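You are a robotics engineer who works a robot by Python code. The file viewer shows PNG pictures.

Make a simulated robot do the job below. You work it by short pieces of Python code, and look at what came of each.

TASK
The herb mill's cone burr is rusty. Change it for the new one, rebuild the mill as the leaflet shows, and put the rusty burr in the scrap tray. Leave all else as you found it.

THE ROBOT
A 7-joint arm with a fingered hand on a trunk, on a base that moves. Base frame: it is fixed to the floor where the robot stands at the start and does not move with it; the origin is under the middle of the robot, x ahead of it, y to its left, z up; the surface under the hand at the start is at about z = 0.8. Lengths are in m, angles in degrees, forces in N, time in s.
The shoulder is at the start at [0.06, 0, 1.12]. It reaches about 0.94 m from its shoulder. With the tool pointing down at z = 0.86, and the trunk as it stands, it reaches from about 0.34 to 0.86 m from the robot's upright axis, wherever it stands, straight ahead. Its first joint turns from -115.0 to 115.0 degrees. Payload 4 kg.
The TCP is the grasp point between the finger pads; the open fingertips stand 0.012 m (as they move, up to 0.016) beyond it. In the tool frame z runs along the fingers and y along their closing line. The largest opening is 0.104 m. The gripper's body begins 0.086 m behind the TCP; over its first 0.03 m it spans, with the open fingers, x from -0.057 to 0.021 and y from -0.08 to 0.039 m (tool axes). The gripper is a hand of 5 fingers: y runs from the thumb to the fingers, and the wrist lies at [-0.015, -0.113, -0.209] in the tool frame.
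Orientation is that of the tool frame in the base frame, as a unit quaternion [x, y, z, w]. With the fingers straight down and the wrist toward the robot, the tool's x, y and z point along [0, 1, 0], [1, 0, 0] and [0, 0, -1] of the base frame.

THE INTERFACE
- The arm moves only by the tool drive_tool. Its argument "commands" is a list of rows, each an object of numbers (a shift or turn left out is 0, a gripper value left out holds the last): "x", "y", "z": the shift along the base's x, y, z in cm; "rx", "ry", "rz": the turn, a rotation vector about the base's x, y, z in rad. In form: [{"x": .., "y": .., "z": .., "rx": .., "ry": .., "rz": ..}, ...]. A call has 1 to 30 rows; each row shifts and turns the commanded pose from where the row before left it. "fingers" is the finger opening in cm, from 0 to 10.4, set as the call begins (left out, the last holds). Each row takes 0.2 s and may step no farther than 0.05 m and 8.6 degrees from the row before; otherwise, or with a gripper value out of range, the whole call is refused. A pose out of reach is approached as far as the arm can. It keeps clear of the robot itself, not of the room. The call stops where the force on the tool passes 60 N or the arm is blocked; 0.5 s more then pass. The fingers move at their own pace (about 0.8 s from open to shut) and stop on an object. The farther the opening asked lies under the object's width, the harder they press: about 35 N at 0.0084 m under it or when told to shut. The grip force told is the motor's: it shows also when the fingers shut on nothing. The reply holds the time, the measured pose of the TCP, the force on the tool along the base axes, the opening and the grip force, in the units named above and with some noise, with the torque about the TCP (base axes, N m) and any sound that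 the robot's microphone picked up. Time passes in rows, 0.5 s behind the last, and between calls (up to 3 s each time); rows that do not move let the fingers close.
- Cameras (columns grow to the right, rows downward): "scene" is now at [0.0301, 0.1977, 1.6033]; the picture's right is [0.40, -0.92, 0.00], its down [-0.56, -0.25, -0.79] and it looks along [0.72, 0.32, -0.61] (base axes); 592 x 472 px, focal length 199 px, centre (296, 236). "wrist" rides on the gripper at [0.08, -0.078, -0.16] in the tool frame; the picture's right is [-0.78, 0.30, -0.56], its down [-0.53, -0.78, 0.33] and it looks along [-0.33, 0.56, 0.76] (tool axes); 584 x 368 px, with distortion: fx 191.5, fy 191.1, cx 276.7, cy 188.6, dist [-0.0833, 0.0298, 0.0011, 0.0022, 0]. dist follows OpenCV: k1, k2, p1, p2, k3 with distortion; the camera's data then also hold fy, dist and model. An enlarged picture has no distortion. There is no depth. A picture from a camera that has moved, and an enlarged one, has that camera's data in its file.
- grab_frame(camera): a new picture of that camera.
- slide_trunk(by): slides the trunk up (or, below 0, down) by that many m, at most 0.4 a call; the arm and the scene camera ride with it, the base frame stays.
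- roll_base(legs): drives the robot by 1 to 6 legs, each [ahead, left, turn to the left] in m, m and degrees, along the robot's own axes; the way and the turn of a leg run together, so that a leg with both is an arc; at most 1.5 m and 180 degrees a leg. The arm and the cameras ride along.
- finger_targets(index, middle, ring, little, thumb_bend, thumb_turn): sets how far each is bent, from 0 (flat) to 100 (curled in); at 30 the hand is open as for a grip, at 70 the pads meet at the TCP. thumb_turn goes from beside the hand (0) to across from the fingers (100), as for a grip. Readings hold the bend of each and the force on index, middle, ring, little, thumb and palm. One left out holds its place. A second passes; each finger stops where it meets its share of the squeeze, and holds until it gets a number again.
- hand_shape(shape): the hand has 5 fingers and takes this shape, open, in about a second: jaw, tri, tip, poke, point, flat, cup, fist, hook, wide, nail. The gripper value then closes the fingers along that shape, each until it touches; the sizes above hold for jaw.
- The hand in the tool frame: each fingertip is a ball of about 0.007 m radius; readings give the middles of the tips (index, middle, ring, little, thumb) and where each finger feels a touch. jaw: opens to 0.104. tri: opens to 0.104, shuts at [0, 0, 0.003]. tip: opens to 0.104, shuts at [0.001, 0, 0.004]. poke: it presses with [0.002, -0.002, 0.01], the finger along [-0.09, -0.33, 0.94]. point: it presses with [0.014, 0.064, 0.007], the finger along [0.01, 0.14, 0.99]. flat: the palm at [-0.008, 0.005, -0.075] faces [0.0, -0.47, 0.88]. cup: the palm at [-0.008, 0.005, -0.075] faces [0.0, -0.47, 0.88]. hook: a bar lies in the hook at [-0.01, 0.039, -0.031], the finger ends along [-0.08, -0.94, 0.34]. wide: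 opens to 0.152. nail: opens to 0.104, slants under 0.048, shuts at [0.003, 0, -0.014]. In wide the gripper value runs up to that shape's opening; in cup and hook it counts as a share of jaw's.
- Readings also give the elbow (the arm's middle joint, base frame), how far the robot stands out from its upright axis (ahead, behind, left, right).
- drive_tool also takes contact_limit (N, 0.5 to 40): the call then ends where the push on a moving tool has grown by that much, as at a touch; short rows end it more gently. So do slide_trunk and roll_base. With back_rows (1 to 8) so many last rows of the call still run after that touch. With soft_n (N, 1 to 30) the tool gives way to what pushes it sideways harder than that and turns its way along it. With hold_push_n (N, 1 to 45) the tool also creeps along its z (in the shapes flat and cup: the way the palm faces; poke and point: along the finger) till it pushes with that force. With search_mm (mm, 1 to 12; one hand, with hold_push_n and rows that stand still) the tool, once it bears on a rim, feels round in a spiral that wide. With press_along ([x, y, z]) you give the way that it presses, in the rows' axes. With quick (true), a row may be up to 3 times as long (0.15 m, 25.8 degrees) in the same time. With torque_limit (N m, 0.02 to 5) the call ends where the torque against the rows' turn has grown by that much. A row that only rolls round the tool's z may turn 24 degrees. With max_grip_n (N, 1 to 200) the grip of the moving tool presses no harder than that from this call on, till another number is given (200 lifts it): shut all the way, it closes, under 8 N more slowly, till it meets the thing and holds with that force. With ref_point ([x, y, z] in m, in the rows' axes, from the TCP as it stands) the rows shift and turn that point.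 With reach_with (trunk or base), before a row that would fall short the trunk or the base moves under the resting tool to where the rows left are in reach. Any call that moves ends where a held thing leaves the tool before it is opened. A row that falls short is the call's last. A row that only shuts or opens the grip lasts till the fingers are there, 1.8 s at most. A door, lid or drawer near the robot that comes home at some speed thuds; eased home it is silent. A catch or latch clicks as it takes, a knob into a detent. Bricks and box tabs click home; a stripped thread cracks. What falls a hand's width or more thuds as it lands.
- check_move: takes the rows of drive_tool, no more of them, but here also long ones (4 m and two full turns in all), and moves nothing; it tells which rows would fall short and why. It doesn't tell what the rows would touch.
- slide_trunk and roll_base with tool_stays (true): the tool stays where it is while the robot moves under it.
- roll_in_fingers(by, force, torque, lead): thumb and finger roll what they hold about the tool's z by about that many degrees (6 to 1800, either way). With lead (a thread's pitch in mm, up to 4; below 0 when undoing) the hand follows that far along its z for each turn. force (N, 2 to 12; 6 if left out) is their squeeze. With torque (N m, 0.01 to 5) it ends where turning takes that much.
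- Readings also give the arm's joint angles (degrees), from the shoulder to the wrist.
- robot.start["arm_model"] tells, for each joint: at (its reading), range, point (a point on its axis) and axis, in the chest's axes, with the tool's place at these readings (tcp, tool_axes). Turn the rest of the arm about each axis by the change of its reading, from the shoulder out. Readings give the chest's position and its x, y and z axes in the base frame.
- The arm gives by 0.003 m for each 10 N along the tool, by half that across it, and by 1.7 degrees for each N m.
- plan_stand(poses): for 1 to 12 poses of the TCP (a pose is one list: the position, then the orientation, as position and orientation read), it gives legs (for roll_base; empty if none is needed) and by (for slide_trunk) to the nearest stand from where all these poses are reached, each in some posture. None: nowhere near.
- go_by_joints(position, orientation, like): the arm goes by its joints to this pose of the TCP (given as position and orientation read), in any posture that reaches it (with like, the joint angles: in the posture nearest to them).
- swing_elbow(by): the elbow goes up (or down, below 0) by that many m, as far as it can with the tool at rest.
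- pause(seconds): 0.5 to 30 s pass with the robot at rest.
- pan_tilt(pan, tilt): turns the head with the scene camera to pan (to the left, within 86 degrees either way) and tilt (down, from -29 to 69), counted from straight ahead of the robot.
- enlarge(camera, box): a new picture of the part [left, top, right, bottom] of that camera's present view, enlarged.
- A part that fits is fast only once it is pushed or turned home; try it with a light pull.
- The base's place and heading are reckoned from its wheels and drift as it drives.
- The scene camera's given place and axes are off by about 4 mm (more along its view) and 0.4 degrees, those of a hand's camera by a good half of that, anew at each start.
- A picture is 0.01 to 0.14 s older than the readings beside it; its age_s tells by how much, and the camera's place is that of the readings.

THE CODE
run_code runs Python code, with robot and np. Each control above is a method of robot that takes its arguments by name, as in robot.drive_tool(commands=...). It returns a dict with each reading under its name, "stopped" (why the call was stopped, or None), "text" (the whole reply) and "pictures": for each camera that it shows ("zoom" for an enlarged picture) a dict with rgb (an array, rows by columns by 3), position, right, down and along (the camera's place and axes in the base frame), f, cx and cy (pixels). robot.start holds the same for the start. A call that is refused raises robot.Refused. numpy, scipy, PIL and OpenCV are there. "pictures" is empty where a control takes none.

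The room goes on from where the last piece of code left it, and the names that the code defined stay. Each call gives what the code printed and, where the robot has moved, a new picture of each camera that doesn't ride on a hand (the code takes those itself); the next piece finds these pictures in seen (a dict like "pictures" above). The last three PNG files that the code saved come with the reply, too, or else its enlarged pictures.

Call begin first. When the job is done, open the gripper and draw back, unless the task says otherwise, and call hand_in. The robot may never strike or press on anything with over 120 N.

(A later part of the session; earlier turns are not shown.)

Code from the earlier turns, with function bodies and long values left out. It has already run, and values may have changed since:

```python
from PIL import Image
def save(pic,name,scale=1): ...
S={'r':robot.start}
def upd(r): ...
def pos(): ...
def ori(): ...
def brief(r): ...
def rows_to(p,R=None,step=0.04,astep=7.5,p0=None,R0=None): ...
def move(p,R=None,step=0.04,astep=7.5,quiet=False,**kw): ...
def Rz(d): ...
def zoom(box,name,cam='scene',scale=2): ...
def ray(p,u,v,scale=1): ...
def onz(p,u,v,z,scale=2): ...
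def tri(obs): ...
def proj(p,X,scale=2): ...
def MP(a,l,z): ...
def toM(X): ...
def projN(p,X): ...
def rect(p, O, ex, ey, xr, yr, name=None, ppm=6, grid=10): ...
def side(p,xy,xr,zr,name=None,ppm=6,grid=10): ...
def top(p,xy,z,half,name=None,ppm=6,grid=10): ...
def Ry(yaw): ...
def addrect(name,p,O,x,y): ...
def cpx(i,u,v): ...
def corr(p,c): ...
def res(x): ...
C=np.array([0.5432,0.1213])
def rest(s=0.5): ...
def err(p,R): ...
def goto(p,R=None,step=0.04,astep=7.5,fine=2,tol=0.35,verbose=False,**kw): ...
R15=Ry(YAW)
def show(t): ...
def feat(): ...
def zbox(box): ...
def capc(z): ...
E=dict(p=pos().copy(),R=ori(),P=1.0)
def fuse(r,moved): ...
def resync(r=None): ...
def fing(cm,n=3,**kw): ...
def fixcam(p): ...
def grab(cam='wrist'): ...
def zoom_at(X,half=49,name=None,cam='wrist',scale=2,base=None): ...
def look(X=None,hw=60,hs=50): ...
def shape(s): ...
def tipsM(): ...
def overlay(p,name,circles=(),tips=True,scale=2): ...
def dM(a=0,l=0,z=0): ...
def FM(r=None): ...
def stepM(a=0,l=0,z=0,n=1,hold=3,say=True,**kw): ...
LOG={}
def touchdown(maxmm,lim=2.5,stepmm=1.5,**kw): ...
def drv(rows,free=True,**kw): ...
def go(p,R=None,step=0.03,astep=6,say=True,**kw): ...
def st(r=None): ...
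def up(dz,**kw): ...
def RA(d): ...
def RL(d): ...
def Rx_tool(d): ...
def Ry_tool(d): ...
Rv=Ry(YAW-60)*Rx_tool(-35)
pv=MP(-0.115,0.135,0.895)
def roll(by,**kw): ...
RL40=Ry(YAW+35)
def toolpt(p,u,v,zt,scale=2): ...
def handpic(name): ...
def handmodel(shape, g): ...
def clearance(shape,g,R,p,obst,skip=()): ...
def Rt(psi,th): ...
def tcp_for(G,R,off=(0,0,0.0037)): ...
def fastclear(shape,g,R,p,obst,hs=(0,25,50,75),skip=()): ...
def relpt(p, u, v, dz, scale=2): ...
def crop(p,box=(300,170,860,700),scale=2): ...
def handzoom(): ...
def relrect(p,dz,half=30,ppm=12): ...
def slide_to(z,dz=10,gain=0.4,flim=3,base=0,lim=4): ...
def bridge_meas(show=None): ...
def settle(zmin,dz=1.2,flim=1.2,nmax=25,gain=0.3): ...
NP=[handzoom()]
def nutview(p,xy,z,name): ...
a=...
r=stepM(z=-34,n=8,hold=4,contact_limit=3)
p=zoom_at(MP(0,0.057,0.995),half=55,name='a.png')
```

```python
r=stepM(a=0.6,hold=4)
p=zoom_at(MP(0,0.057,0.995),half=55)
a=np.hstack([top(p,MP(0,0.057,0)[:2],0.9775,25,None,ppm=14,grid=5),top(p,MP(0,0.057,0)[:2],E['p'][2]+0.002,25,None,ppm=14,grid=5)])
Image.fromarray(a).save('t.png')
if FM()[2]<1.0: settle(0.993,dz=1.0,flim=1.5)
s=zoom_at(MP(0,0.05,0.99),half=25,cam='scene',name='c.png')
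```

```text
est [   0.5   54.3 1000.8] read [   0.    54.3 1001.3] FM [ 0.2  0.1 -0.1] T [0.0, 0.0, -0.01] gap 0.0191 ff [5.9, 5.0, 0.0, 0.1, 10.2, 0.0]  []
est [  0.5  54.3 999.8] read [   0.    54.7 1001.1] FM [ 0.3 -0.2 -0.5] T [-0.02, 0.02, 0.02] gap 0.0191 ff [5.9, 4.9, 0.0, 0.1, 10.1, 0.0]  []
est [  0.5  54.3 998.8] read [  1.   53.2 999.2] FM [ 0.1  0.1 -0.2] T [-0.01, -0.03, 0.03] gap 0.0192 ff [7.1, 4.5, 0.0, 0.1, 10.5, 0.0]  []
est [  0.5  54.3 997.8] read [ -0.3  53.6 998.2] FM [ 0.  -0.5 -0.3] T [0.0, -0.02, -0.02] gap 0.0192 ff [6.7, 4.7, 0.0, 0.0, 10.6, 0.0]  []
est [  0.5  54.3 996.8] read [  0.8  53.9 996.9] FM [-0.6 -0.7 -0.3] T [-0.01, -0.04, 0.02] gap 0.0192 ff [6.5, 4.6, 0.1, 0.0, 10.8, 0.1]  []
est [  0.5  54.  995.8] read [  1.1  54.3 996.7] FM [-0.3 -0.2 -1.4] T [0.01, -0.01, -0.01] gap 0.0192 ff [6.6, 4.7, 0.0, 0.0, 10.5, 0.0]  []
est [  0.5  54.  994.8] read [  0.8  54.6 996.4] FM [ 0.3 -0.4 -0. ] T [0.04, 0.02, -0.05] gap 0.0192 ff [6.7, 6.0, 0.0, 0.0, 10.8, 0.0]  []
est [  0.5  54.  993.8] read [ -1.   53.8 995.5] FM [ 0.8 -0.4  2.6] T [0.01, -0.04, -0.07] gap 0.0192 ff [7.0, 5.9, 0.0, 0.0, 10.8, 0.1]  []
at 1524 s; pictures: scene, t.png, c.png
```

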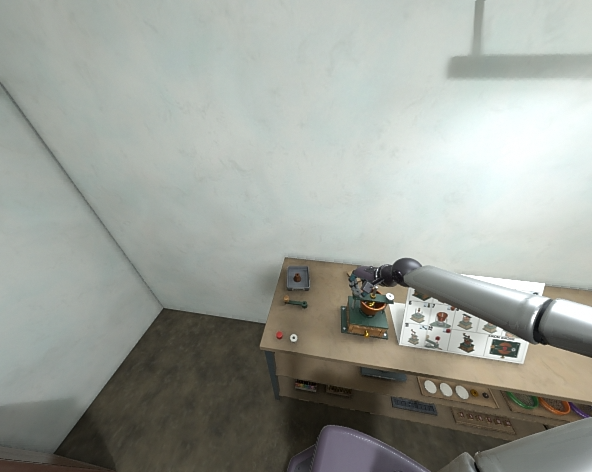

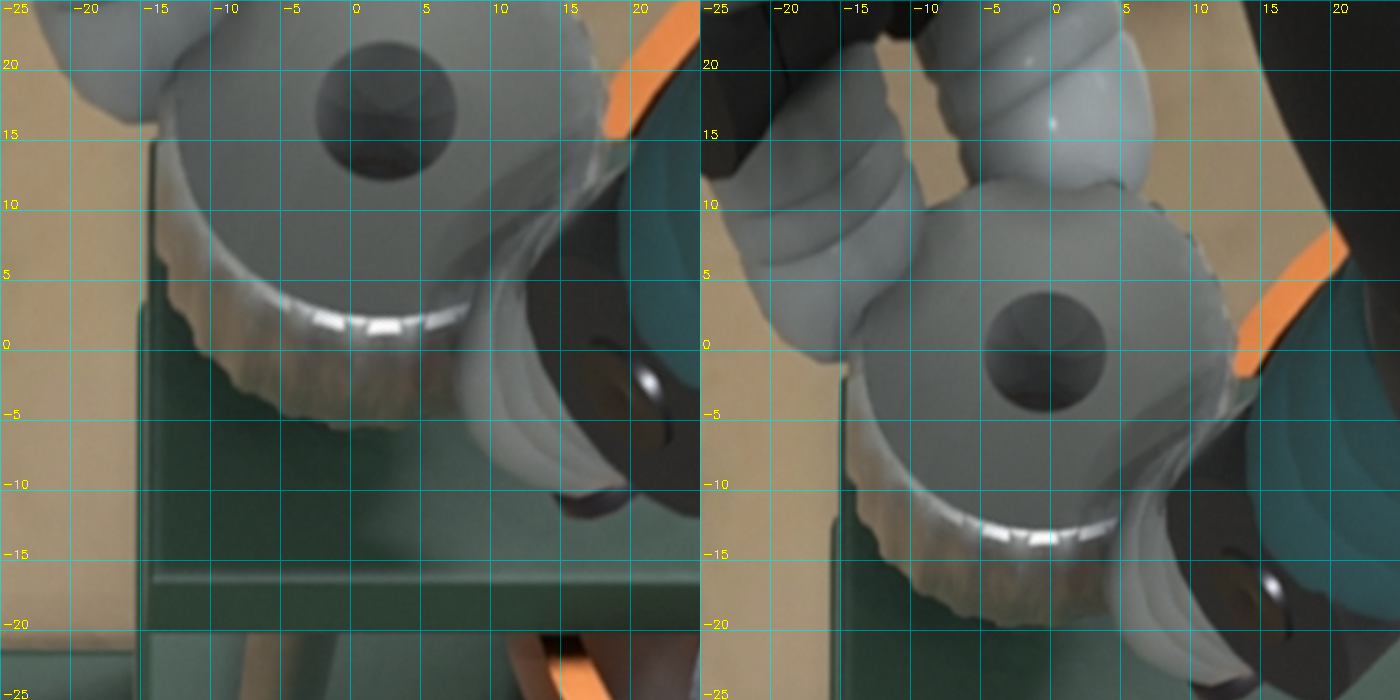

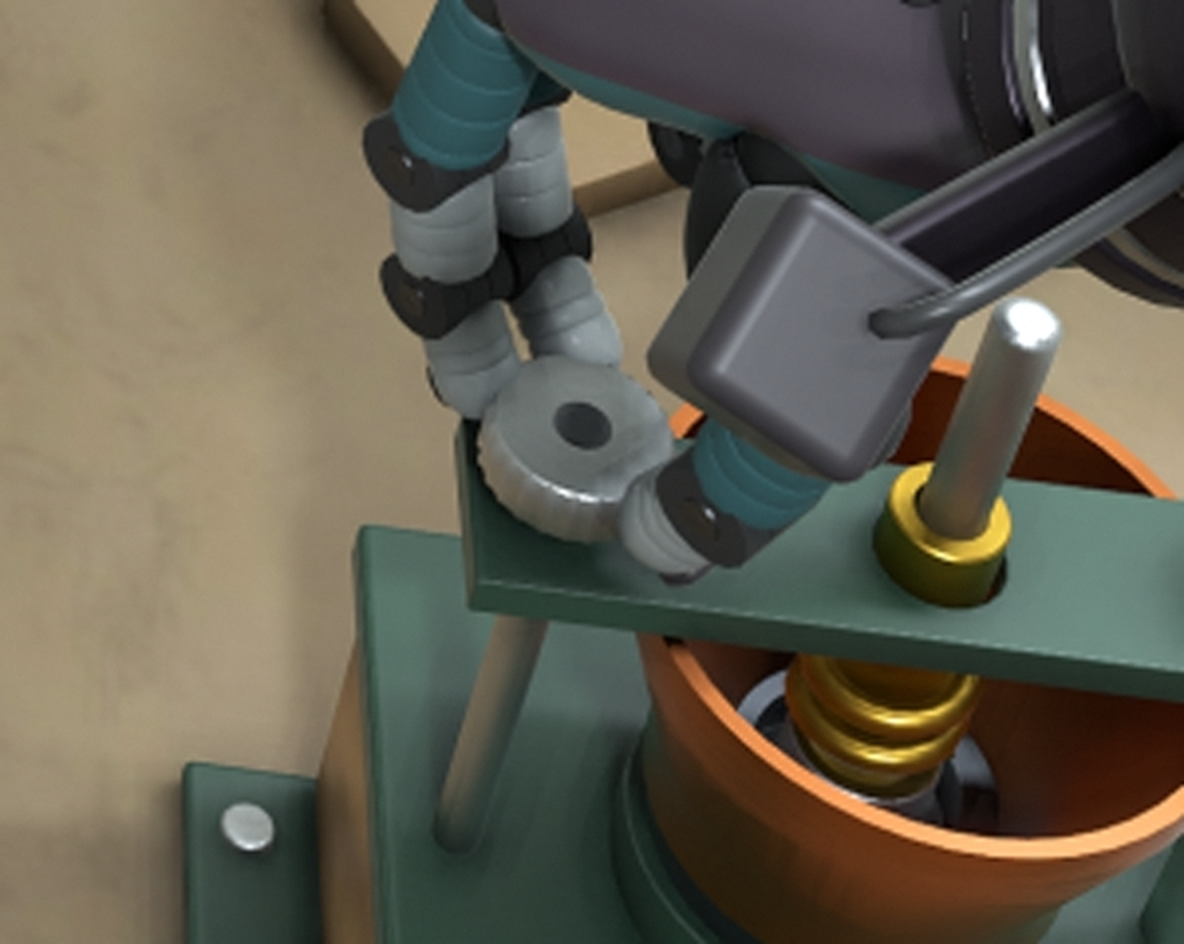

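```python
stepM(z=1.0,hold=2)
fing(4.4,n=5); st()
go(E['p']+[0,0,0.03],step=0.006,contact_limit=3)
go(np.r_[E['p'][:2],1.07],step=0.01,contact_limit=3)
shape('tip'); fing(4.2)
G=MP(0,0.057,0.9958)+RL40.apply([0,0.0005,0])
r=go(G+[0,0,0.03],RL40,step=0.008,contact_limit=3)
r=go(G,step=0.006,contact_limit=3); rest(); st(); print(tipsM(),S['r']['elbow'])
NL=[handzoom()]; save(NL[0],'a.png',2)
nutview(NL[0],MP(0,0.057,0)[:2],0.998,'t.png')
```

```text
est [  0.5  54.  994.8] read [ -0.7  53.7 995.6] FM [-0.6  0.3  1.6] T [0.04, -0.01, -0.01] gap 0.0193 ff [6.7, 5.0, 0.0, 0.1, 10.7, 0.1]  []
est [  0.5  54.  994.8] read [ -1.   53.5 995.3] FM [-0.1  0.1  0.6] T [0.0, 0.0, 0.01] gap 0.0438 gf 0.0 ff [0.0, 0.1, 0.0, 0.1, 0.0, 0.1] 
est [   0.4   53.8 1025.2] read [   0.    53.1 1026.1] FM [0.4 0.4 0.1] T [-0.02, -0.02, -0.02] gap 0.0438 gf 0.0 ff [0.0, 0.0, 0.1, 0.1, 0.1, 0.0] 
est [   0.3   54.  1070.2] read [   0.3   54.7 1070.8] FM [-0.7 -0.1 -0.5] T [0.01, 0.03, 0.01] gap 0.0438 gf 0.0 ff [0.0, 0.0, 0.0, 0.0, 0.0, 0.0] 
est [   0.2   57.  1026. ] read [  -0.4   56.  1026.9] FM [-0.2 -0.6 -0.6] T [0.01, 0.02, -0.05] gap 0.041 gf 0.1 ff [0.1, 0.0, 0.1, 0.1, 0.0, 0.1] 
est [  0.4  57.2 996. ] read [  0.1  56.9 996.6] FM [0.5 0.2 0.5] T [0.03, 0.01, 0.01] gap 0.041 gf 0.1 ff [0.0, 0.0, 0.0, 0.1, 0.1, 0.0] 
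est [  0.4  57.2 996. ] read [  0.3  56.9 996.6] FM [-0.2  0.1  0. ] T [0.01, -0.03, -0.01] gap 0.041 gf 0.2 ff [0.0, 0.0, 0.0, 0.1, 0.1, 0.1] 
[[23.6, 74.0, 991.7], [2.3, 47.0, 1043.6], [8.6, 32.5, 1051.7], [14.3, 23.5, 1057.1], [-22.9, 40.4, 992.5]] [0.2544, -0.1635, 1.3613]
at 1538 s; pictures: scene, a.png, t.png
```

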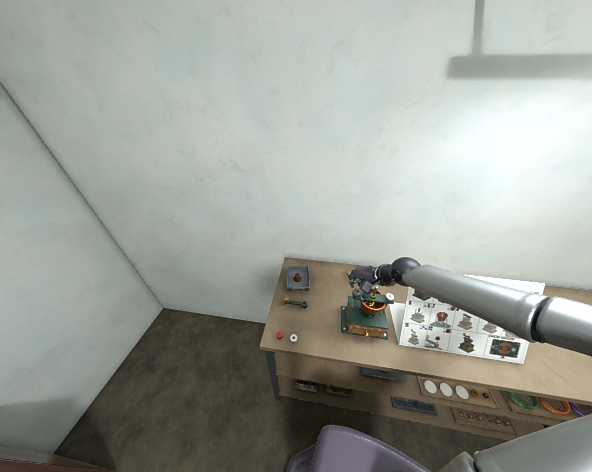

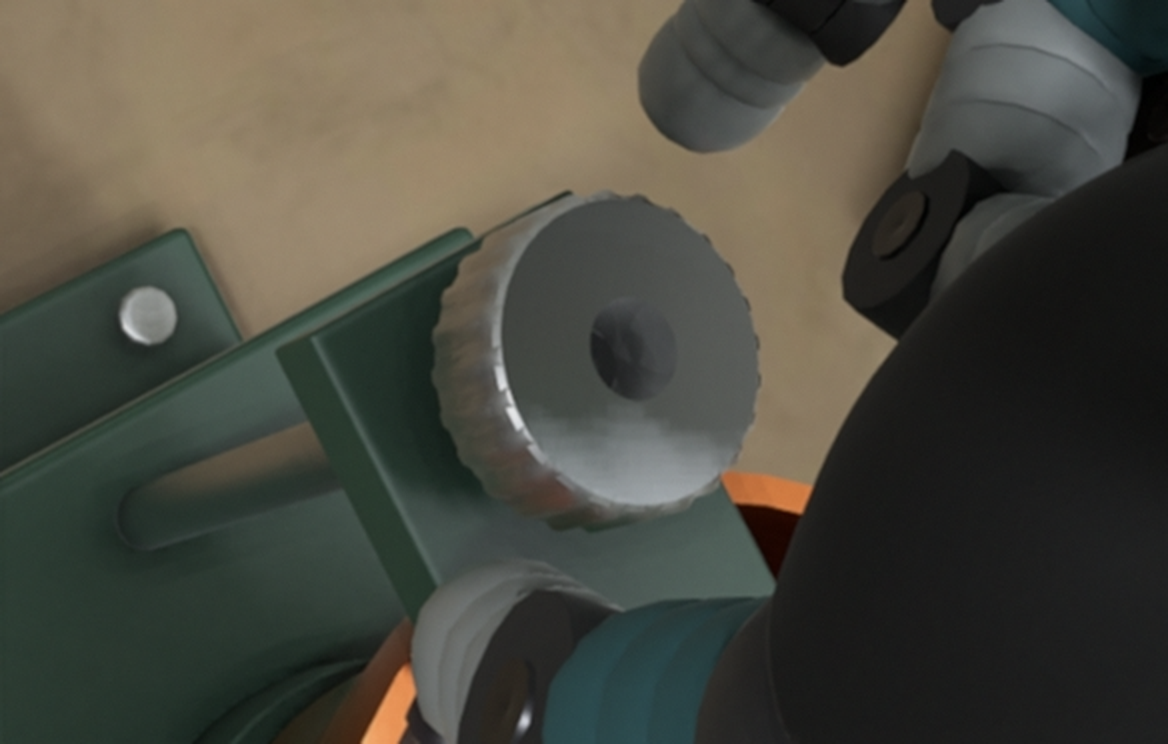

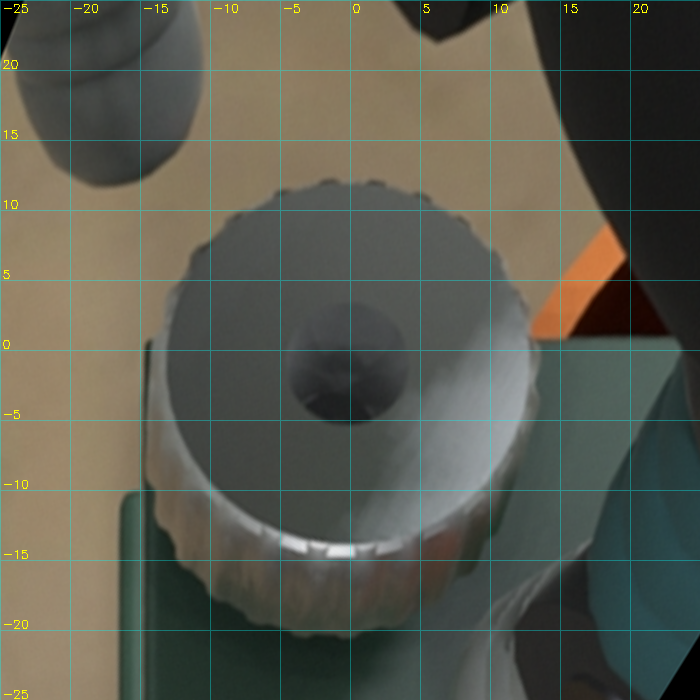

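```python
stepM(z=-0.8,hold=2)
r=roll(330,force=8)
NL.append(handzoom())
stepM(z=-1.8,hold=2)
r=roll(330,force=8)
NL.append(handzoom())
a=np.hstack([nutview(q,MP(0,0.057,0)[:2],0.9925,None) for q in NL[-3:]]); Image.fromarray(a).save('t.png')
```

```text
est [  0.4  57.2 995.2] read [  1.   56.4 995.2] FM [ 0.  -0.3  0. ] T [0.0, 0.01, 0.05] gap 0.041 ff [0.0, 0.0, 0.0, 0.0, 0.1, 0.0]  []
dt 19.3 yaw [-0.   0.3 35.1] [40.1, 46.2, 69.9, 106.8, -46.9, 26.8, -3.0] ['fingers rolled: 328.0', 'strokes: 8']
est [  0.4  57.2 995.2] read [  1.2  56.5 995.4] FM [-0.7 -0.5  0. ] T [-0.03, -0.02, -0.01] gap 0.0307 gf 0.1 ff [0.0, 0.1, 0.0, 0.0, 0.0, 0.0] ['fingers rolled: 328.0', 'strokes: 8']
est [  0.4  57.2 993.4] read [  1.8  56.9 993.3] FM [ 0.  -0.5  0.1] T [0.03, 0.02, -0.02] gap 0.0294 ff [0.0, 0.1, 0.1, 0.1, 0.0, 0.0]  []
dt 18.8 yaw [-0.   0.3 35.1] [39.8, 46.2, 69.5, 106.8, -47.0, 26.5, -2.9] ['fingers rolled: 330.0', 'strokes: 8']
est [  0.4  57.2 993.4] read [  1.7  57.  993.4] FM [-0.4 -0.2  0.3] T [-0.03, 0.01, 0.0] gap 0.0249 gf 0.0 ff [0.1, 0.0, 0.1, 0.1, 0.0, 0.1] ['fingers rolled: 330.0', 'strokes: 8']
at 1578 s; pictures: scene
```

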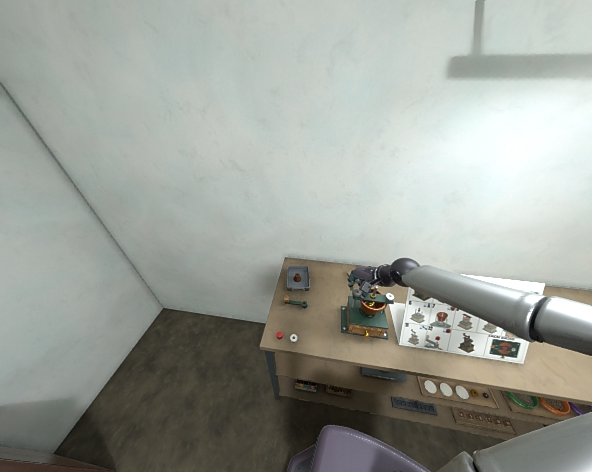

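```python
a=np.hstack([top(q,MP(0,0.057,0)[:2],0.9925,20,None,ppm=12,grid=5) for q in NL[-3:]]); Image.fromarray(a).save('t.png')
```

```text
at 1578 s; pictures: t.png
```

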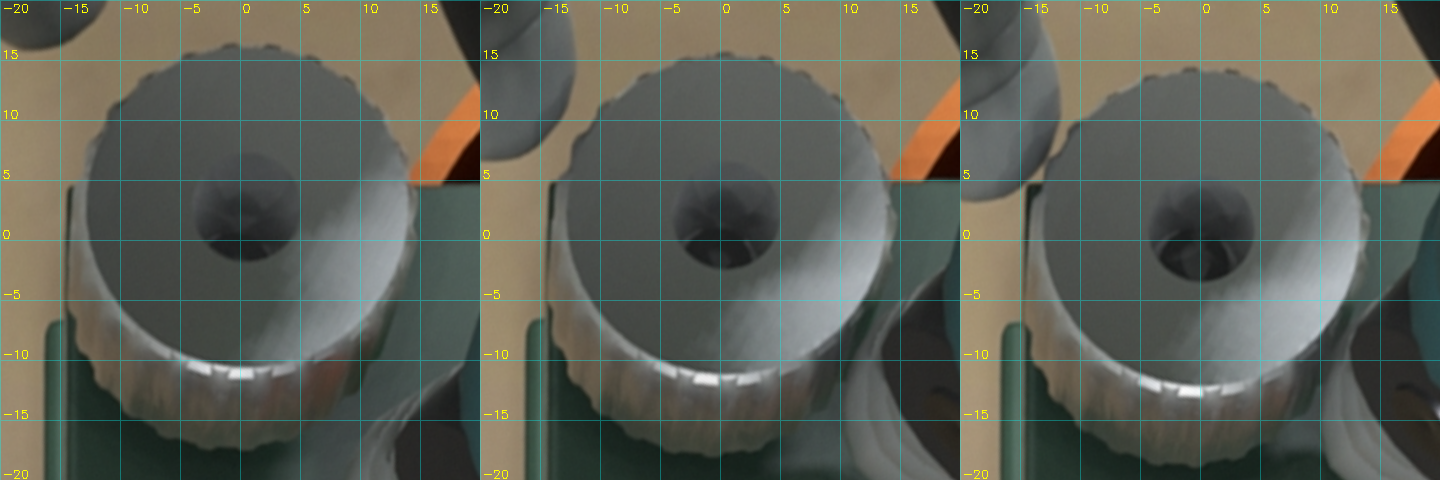

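```python
stepM(z=-1.5,hold=2)
r=roll(360,force=8)
NL.append(handzoom())
print(r['text'][-300:])
a=np.hstack([top(q,MP(0,0.057,0)[:2],0.9925,20,None,ppm=12,grid=5) for q in NL[-3:]]); Image.fromarray(a).save('t.png')
```

```text
est [  0.4  57.2 991.9] read [  0.8  57.7 991.5] FM [-0.2  0.  -0.6] T [0.03, 0.04, -0.01] gap 0.0285 ff [0.0, 0.1, 0.1, 0.0, 0.0, 0.0]  []
dt 20.9 yaw [-0.   0.3 35.1] [39.8, 46.3, 69.3, 106.9, -47.1, 26.3, -2.9] ['fingers rolled: 360.0', 'strokes: 9']
est [  0.4  57.2 991.9] read [  0.7  57.8 991.6] FM [-1.4 -1.1  0.1] T [0.0, 0.0, 0.01] gap 0.0268 gf 0.0 ff [0.0, 0.0, 0.0, 0.1, 0.0, 0.0] ['fingers rolled: 360.0', 'strokes: 9']
vel left (down, up): [-0.7, 0.29]
robot x, y, heading: [0.0007, -0.0011, -0.0]
stands out: [0.592, 0.276, 0.283, 0.276]
chest position: [0.0076, 0.0058, 1.1192]
chest axes: [[1.0, 0.0, -0.0068], [0.0, 1.0, -0.0057], [0.0068, 0.0057, 1.0]]
head pan, tilt: [23.8, 37.4]
fingers rolled: 360.0
strokes: 9
at 1600 s; pictures: scene, t.png
```

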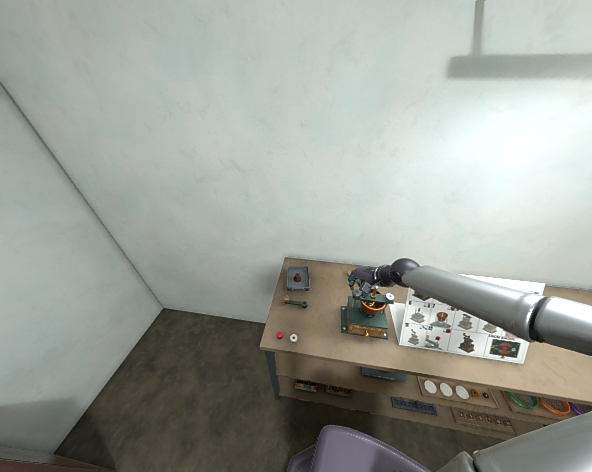

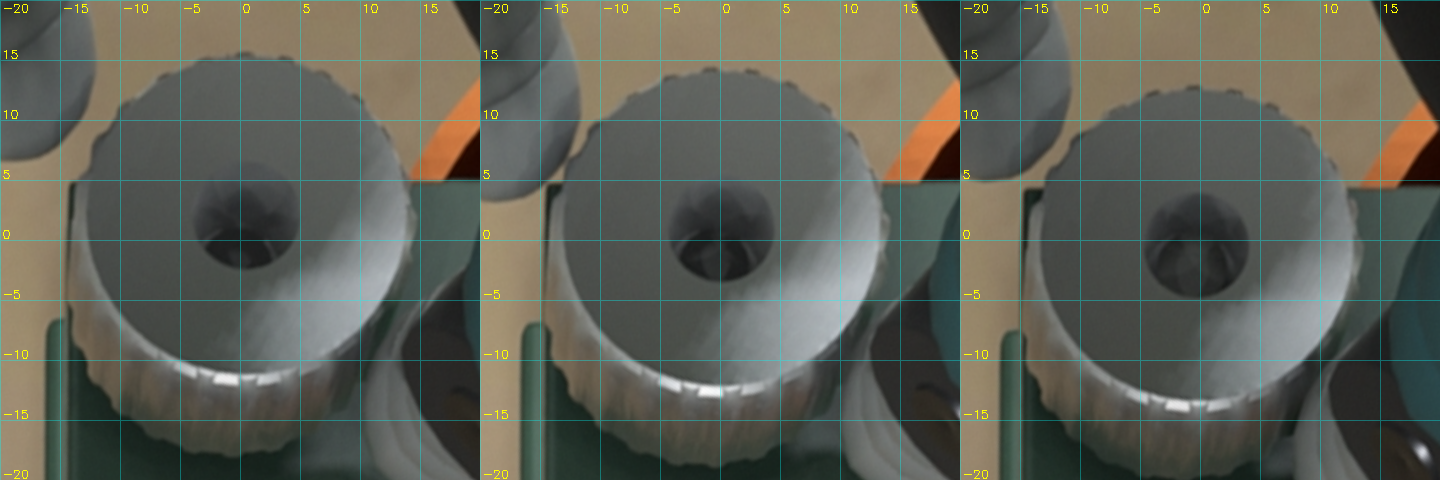

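```python
stepM(z=-0.8,hold=2)
r=roll(360,force=8)
NL.append(handzoom())
a=np.hstack([top(q,MP(0,0.057,0)[:2],0.9925,20,None,ppm=12,grid=5) for q in NL[-3:]]); Image.fromarray(a).save('t.png')
```

```text
est [  0.4  57.2 991.1] read [  2.   58.5 993.3] FM [ 0.  -0.2 -0. ] T [0.02, 0.03, -0.03] gap 0.0305 ff [0.1, 0.1, 0.1, 0.0, 0.0, 0.1]  []
dt 15.1 yaw [-0.   0.3 35.1] [39.7, 46.3, 69.2, 107.0, -47.2, 26.2, -2.8] ['fingers rolled: 206.0', 'strokes: 6', 'stopped: it turns too hard, or the strokes slip, at about 0.17 N m']
est [  0.4  57.2 991.1] read [  2.1  58.3 992.8] FM [-0.9 -0.2  0.1] T [0.02, 0.01, -0.01] gap 0.03 gf 0.1 ff [0.1, 0.1, 0.1, 0.1, 0.1, 0.0] ['fingers rolled: 206.0', 'strokes: 6', 'stopped: it turns too hard, or the strokes slip, at about 0.17 N m']
at 1616 s; pictures: scene, t.png
```

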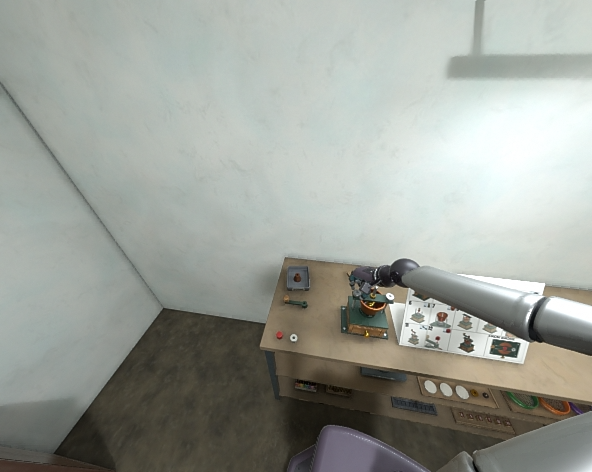

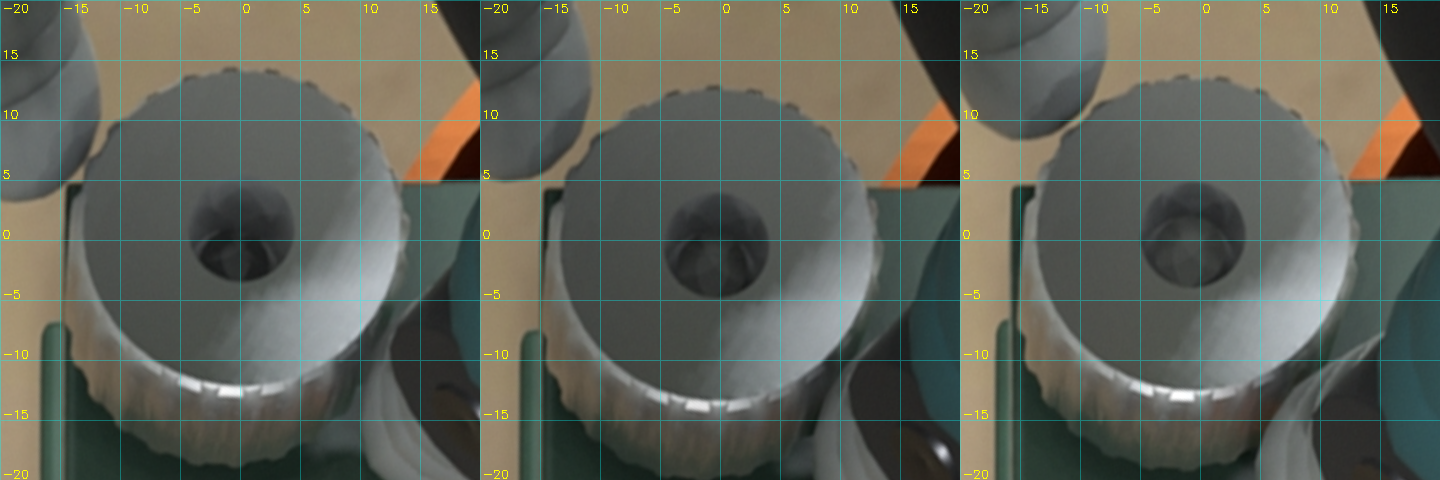

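```python
fing(4.2,n=4)
go(E['p']+[0,0,0.03],step=0.006,contact_limit=3)
go(np.r_[E['p'][:2],1.075],step=0.01,contact_limit=3)
s=zoom_at(MP(0,0,0.985),half=28,cam='scene',name='c.png')
go(MP(0.0007,-0.057,1.075),R15)
go(MP(0.0007,-0.057,1.02),step=0.01,contact_limit=3)
r=go(MP(0.0007,-0.057,0.9918),step=0.006,contact_limit=3); rest(); st(); print(tipsM(),S['r']['elbow'])
NP.append(handzoom())
if not r['stopped']:
    r=roll(400,force=8)
    NP.append(handzoom())
    a=np.hstack([top(q,MP(0,-0.057,0)[:2],0.9925,20,None,ppm=12,grid=5) for q in NP[-3:]]); Image.fromarray(a).save('t.png')
```

```text
est [   0.2   57.4 1021.2] read [  -0.2   58.  1021.7] FM [ 0.3 -0.6 -0.1] T [-0.01, -0.02, -0.03] gap 0.0414 gf 0.1 ff [0.1, 0.1, 0.1, 0.0, 0.1, 0.0] 
est [   0.4   57.2 1074.8] read [   1.2   56.7 1074. ] FM [ 0.1 -0.4  0.4] T [0.0, 0.02, -0.02] gap 0.0414 gf 0.1 ff [0.1, 0.0, 0.0, 0.0, 0.0, 0.0] 
est [   1.1  -57.2 1075.1] read [   2.8  -58.1 1075.5] FM [-0.1 -0.3 -0.1] T [0.01, -0.04, -0.02] gap 0.0414 gf 0.0 ff [0.1, 0.0, 0.1, 0.1, 0.0, 0.1] 
est [   0.7  -57.1 1020.1] read [   0.6  -57.6 1020.4] FM [ 0.8 -0.  -0.6] T [0.05, 0.01, -0.03] gap 0.0414 gf 0.0 ff [0.0, 0.0, 0.0, 0.0, 0.0, 0.1] 
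est [  0.5 -57.1 992. ] read [ -0.3 -57.4 992.9] FM [ 0.3 -0.4 -0.1] T [-0.01, -0.03, -0.01] gap 0.0414 gf 0.0 ff [0.0, 0.0, 0.1, 0.0, 0.0, 0.0] 
est [  0.5 -57.1 992. ] read [  0.2 -57.1 992.4] FM [0.3 0.1 0.2] T [0.0, 0.02, 0.0] gap 0.0414 gf 0.1 ff [0.0, 0.0, 0.0, 0.0, 0.0, 0.0] 
[[28.3, -57.0, 988.2], [-3.9, -65.6, 1038.9], [-6.5, -82.9, 1047.2], [-7.4, -93.0, 1053.6], [-27.6, -56.8, 989.3]] [0.2009, -0.108, 1.4208]
dt 11.5 yaw [0.  0.3 0. ] [37.2, 30.1, 48.7, 111.4, -52.8, 16.0, 32.2] ['fingers rolled: 147.0', 'strokes: 4', 'stopped: it turns too hard, or the strokes slip, at about 0.14 N m']
est [  0.5 -57.1 992. ] read [ -0.2 -57.1 992.6] FM [ 1.8  0.1 -0.2] T [0.0, -0.01, -0.05] gap 0.0329 gf 0.0 ff [0.1, 0.0, 0.0, 0.1, 0.0, 0.0] ['fingers rolled: 147.0', 'strokes: 4', 'stopped: it turns too hard, or the strokes slip, at about 0.14 N m']
at 1640 s; pictures: scene, c.png, t.png
```

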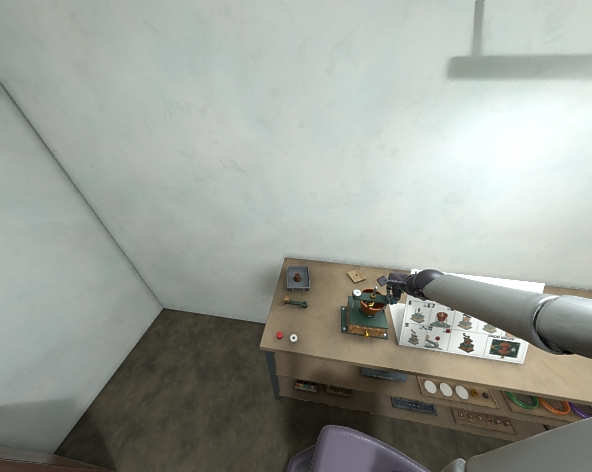

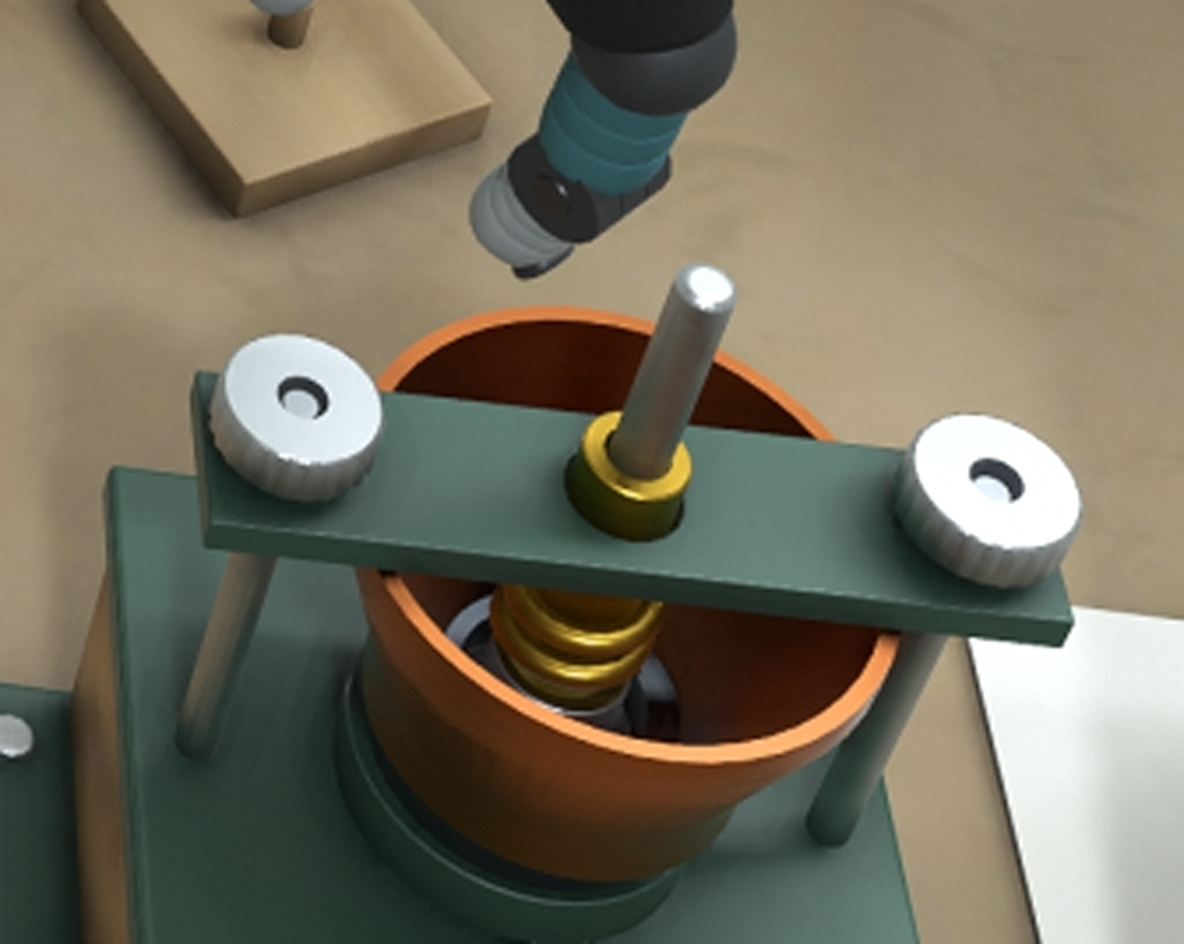

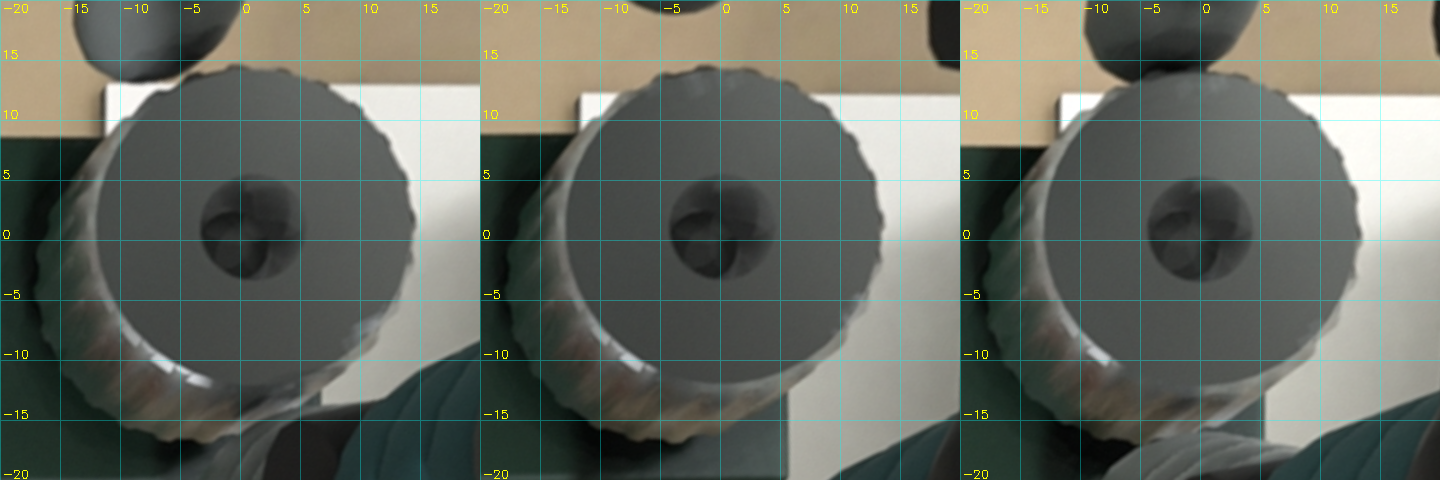

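```python
fing(4.2,n=4)
go(E['p']+[0,0,0.03],step=0.006,contact_limit=3)
go(np.r_[E['p'][:2],1.09],step=0.01,contact_limit=3)
go(MP(-0.115,0.135,1.09),Rv); go(pv); rest()
p=zoom_at(MP(0,0,0.98),half=55)
LOG['side_nuts']=p
a=side(p,C,(-60,60),(955,1005),None,ppm=12,grid=5)
b=side(LOG['side0'],C,(-60,60),(955,1005),None,ppm=12,grid=5)
Image.fromarray(np.vstack([a,b])).save('s1.png')
```

```text
est [   0.2  -57.3 1021.9] read [  -1.3  -58.3 1021.2] FM [ 0.9 -0.1  0.3] T [-0.03, -0.01, -0.02] gap 0.0411 gf 0.0 ff [0.1, 0.0, 0.0, 0.0, 0.0, 0.1] 
est [   0.4  -57.2 1089.8] read [   1.5  -57.  1088.7] FM [-1.1  0.3 -0.8] T [0.0, -0.03, 0.04] gap 0.0411 gf 0.1 ff [0.0, 0.0, 0.0, 0.1, 0.0, 0.0] 
est [-115.4  135.1 1090.2] read [-116.9  135.3 1090.9] FM [-0.4  0.1  0.1] T [-0.03, 0.0, 0.01] gap 0.0411 gf 0.0 ff [0.1, 0.1, 0.1, 0.0, 0.0, 0.0] 
est [-115.4  135.1  894.9] read [-116.6  135.2  894.5] FM [ 0.4  0.4 -0.3] T [0.02, 0.0, 0.02] gap 0.0411 gf 0.1 ff [0.0, 0.1, 0.0, 0.0, 0.0, 0.0]
at 1652 s; pictures: scene, s1.png
```

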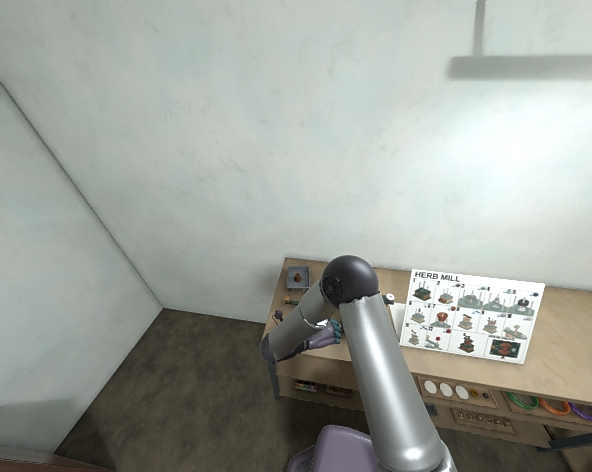

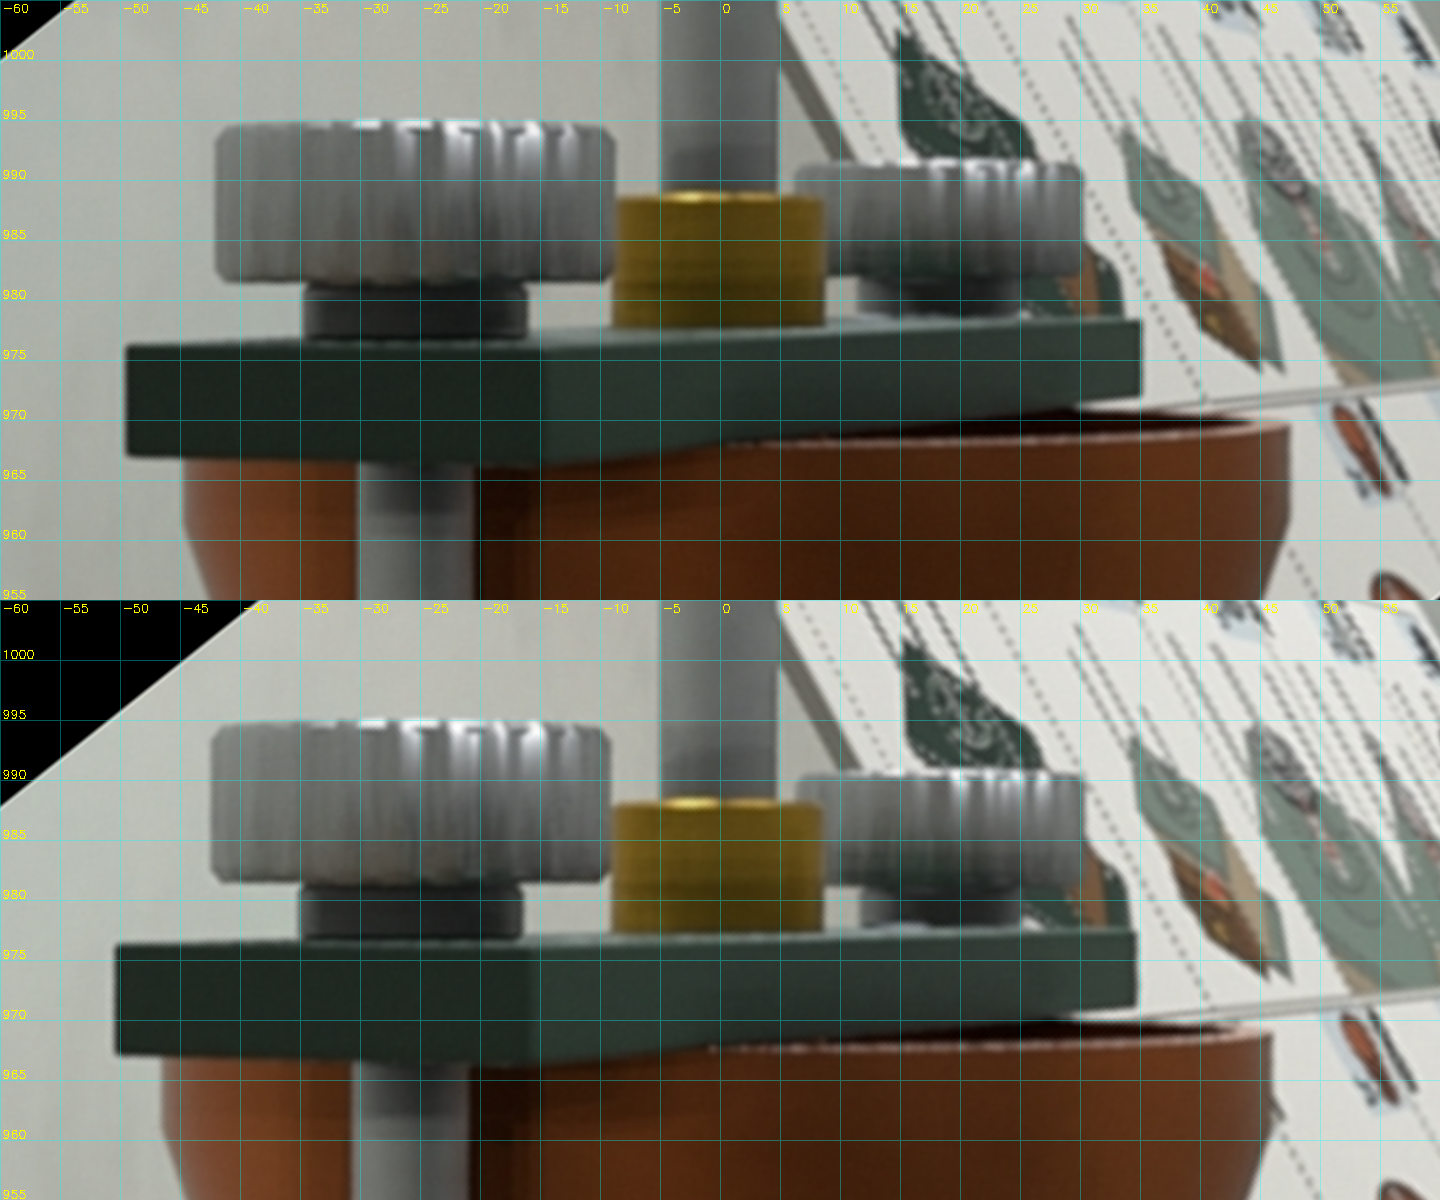

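```python
def to_nut(side_,z):
    l=0.057*side_; R=RL40 if side_>0 else R15
    G=MP(0,l,z)+R.apply([0,0.0005,0])
    go(np.r_[G[:2],1.075],R,say=False)
    go(np.r_[G[:2],1.02],step=0.01,contact_limit=3,say=False)
    r=go(G,step=0.006,contact_limit=3); rest(); assert not r['stopped']
def off_nut():
    fing(4.2,n=4)
    go(E['p']+[0,0,0.03],step=0.006,contact_limit=3,say=False)
    go(np.r_[E['p'][:2],1.075],step=0.01,contact_limit=3)
go(MP(-0.115,0.135,1.09))
to_nut(+1,0.9915)
q0=handzoom()
r=roll(-110,force=10)
q1=handzoom()
off_nut()
to_nut(-1,0.9915)
q2=handzoom()
r=roll(300,force=8)
q3=handzoom()
a=np.hstack([top(q,MP(0,0.057,0)[:2],0.9925,20,None,ppm=14,grid=5) for q in (q0,q1)])
b=np.hstack([top(q,MP(0,-0.057,0)[:2],0.9925,20,None,ppm=14,grid=5) for q in (q2,q3)])
Image.fromarray(np.vstack([a,b])).save('t.png')
```

```text
(estimate off by [ 3.1 -2.1 -2. ] )
est [-112.6  132.2 1088. ] read [-112.6  132.2 1088. ] FM [-0.2  0.1  0.6] T [-0.04, 0.0, 0.01] gap 0.0411 gf 0.1 ff [0.0, 0.1, 0.0, 0.0, 0.0, 0.1] 
est [  0.1  57.6 991.5] read [ -0.7  58.2 991.4] FM [-0.1  0.4  0.2] T [-0.03, -0.01, -0.02] gap 0.0411 gf 0.1 ff [0.0, 0.0, 0.0, 0.0, 0.0, 0.0] 
dt 15.5 yaw [-0.3  0.  34.8] [33.6, 38.0, 58.0, 107.4, -24.7, 20.4, -19.8] ['fingers rolled: -104.0', 'strokes: 6', 'stopped: it turns too hard, or the strokes slip, at about 0.15 N m']
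est [  0.1  57.6 991.5] read [ -0.4  58.2 991.2] FM [0.  0.2 0.1] T [0.01, -0.02, 0.0] gap 0.0312 gf 0.0 ff [0.0, 0.0, 0.0, 0.1, 0.0, 0.0] ['fingers rolled: -104.0', 'strokes: 6', 'stopped: it turns too hard, or the strokes slip, at about 0.15 N m']
est [  -0.1   58.  1074.9] read [  -0.1   58.6 1074.7] FM [-0.3 -0.2  0.4] T [0.01, 0.04, -0.04] gap 0.042 gf 0.0 ff [0.0, 0.0, 0.0, 0.0, 0.1, 0.0] 
est [  0.4 -57.1 991.4] read [  0.2 -57.3 990.9] FM [ 0.4 -0.  -0.3] T [0.01, 0.03, -0.02] gap 0.042 gf 0.0 ff [0.0, 0.0, 0.0, 0.1, 0.1, 0.0] 
dt 7.7 yaw [0. 0. 0.] [25.7, 25.6, 33.6, 111.7, -27.1, 10.8, 10.6] ['fingers rolled: 69.0', 'strokes: 2', 'stopped: it turns too hard, or the strokes slip, at about 0.16 N m']
est [  0.4 -57.1 991.4] read [ -0.1 -57.3 991. ] FM [ 0.9  0.3 -0. ] T [0.0, -0.01, -0.03] gap 0.0314 gf 0.0 ff [0.1, 0.0, 0.1, 0.0, 0.0, 0.1] ['fingers rolled: 69.0', 'strokes: 2', 'stopped: it turns too hard, or the strokes slip, at about 0.16 N m']
at 1698 s; pictures: scene, t.png
```

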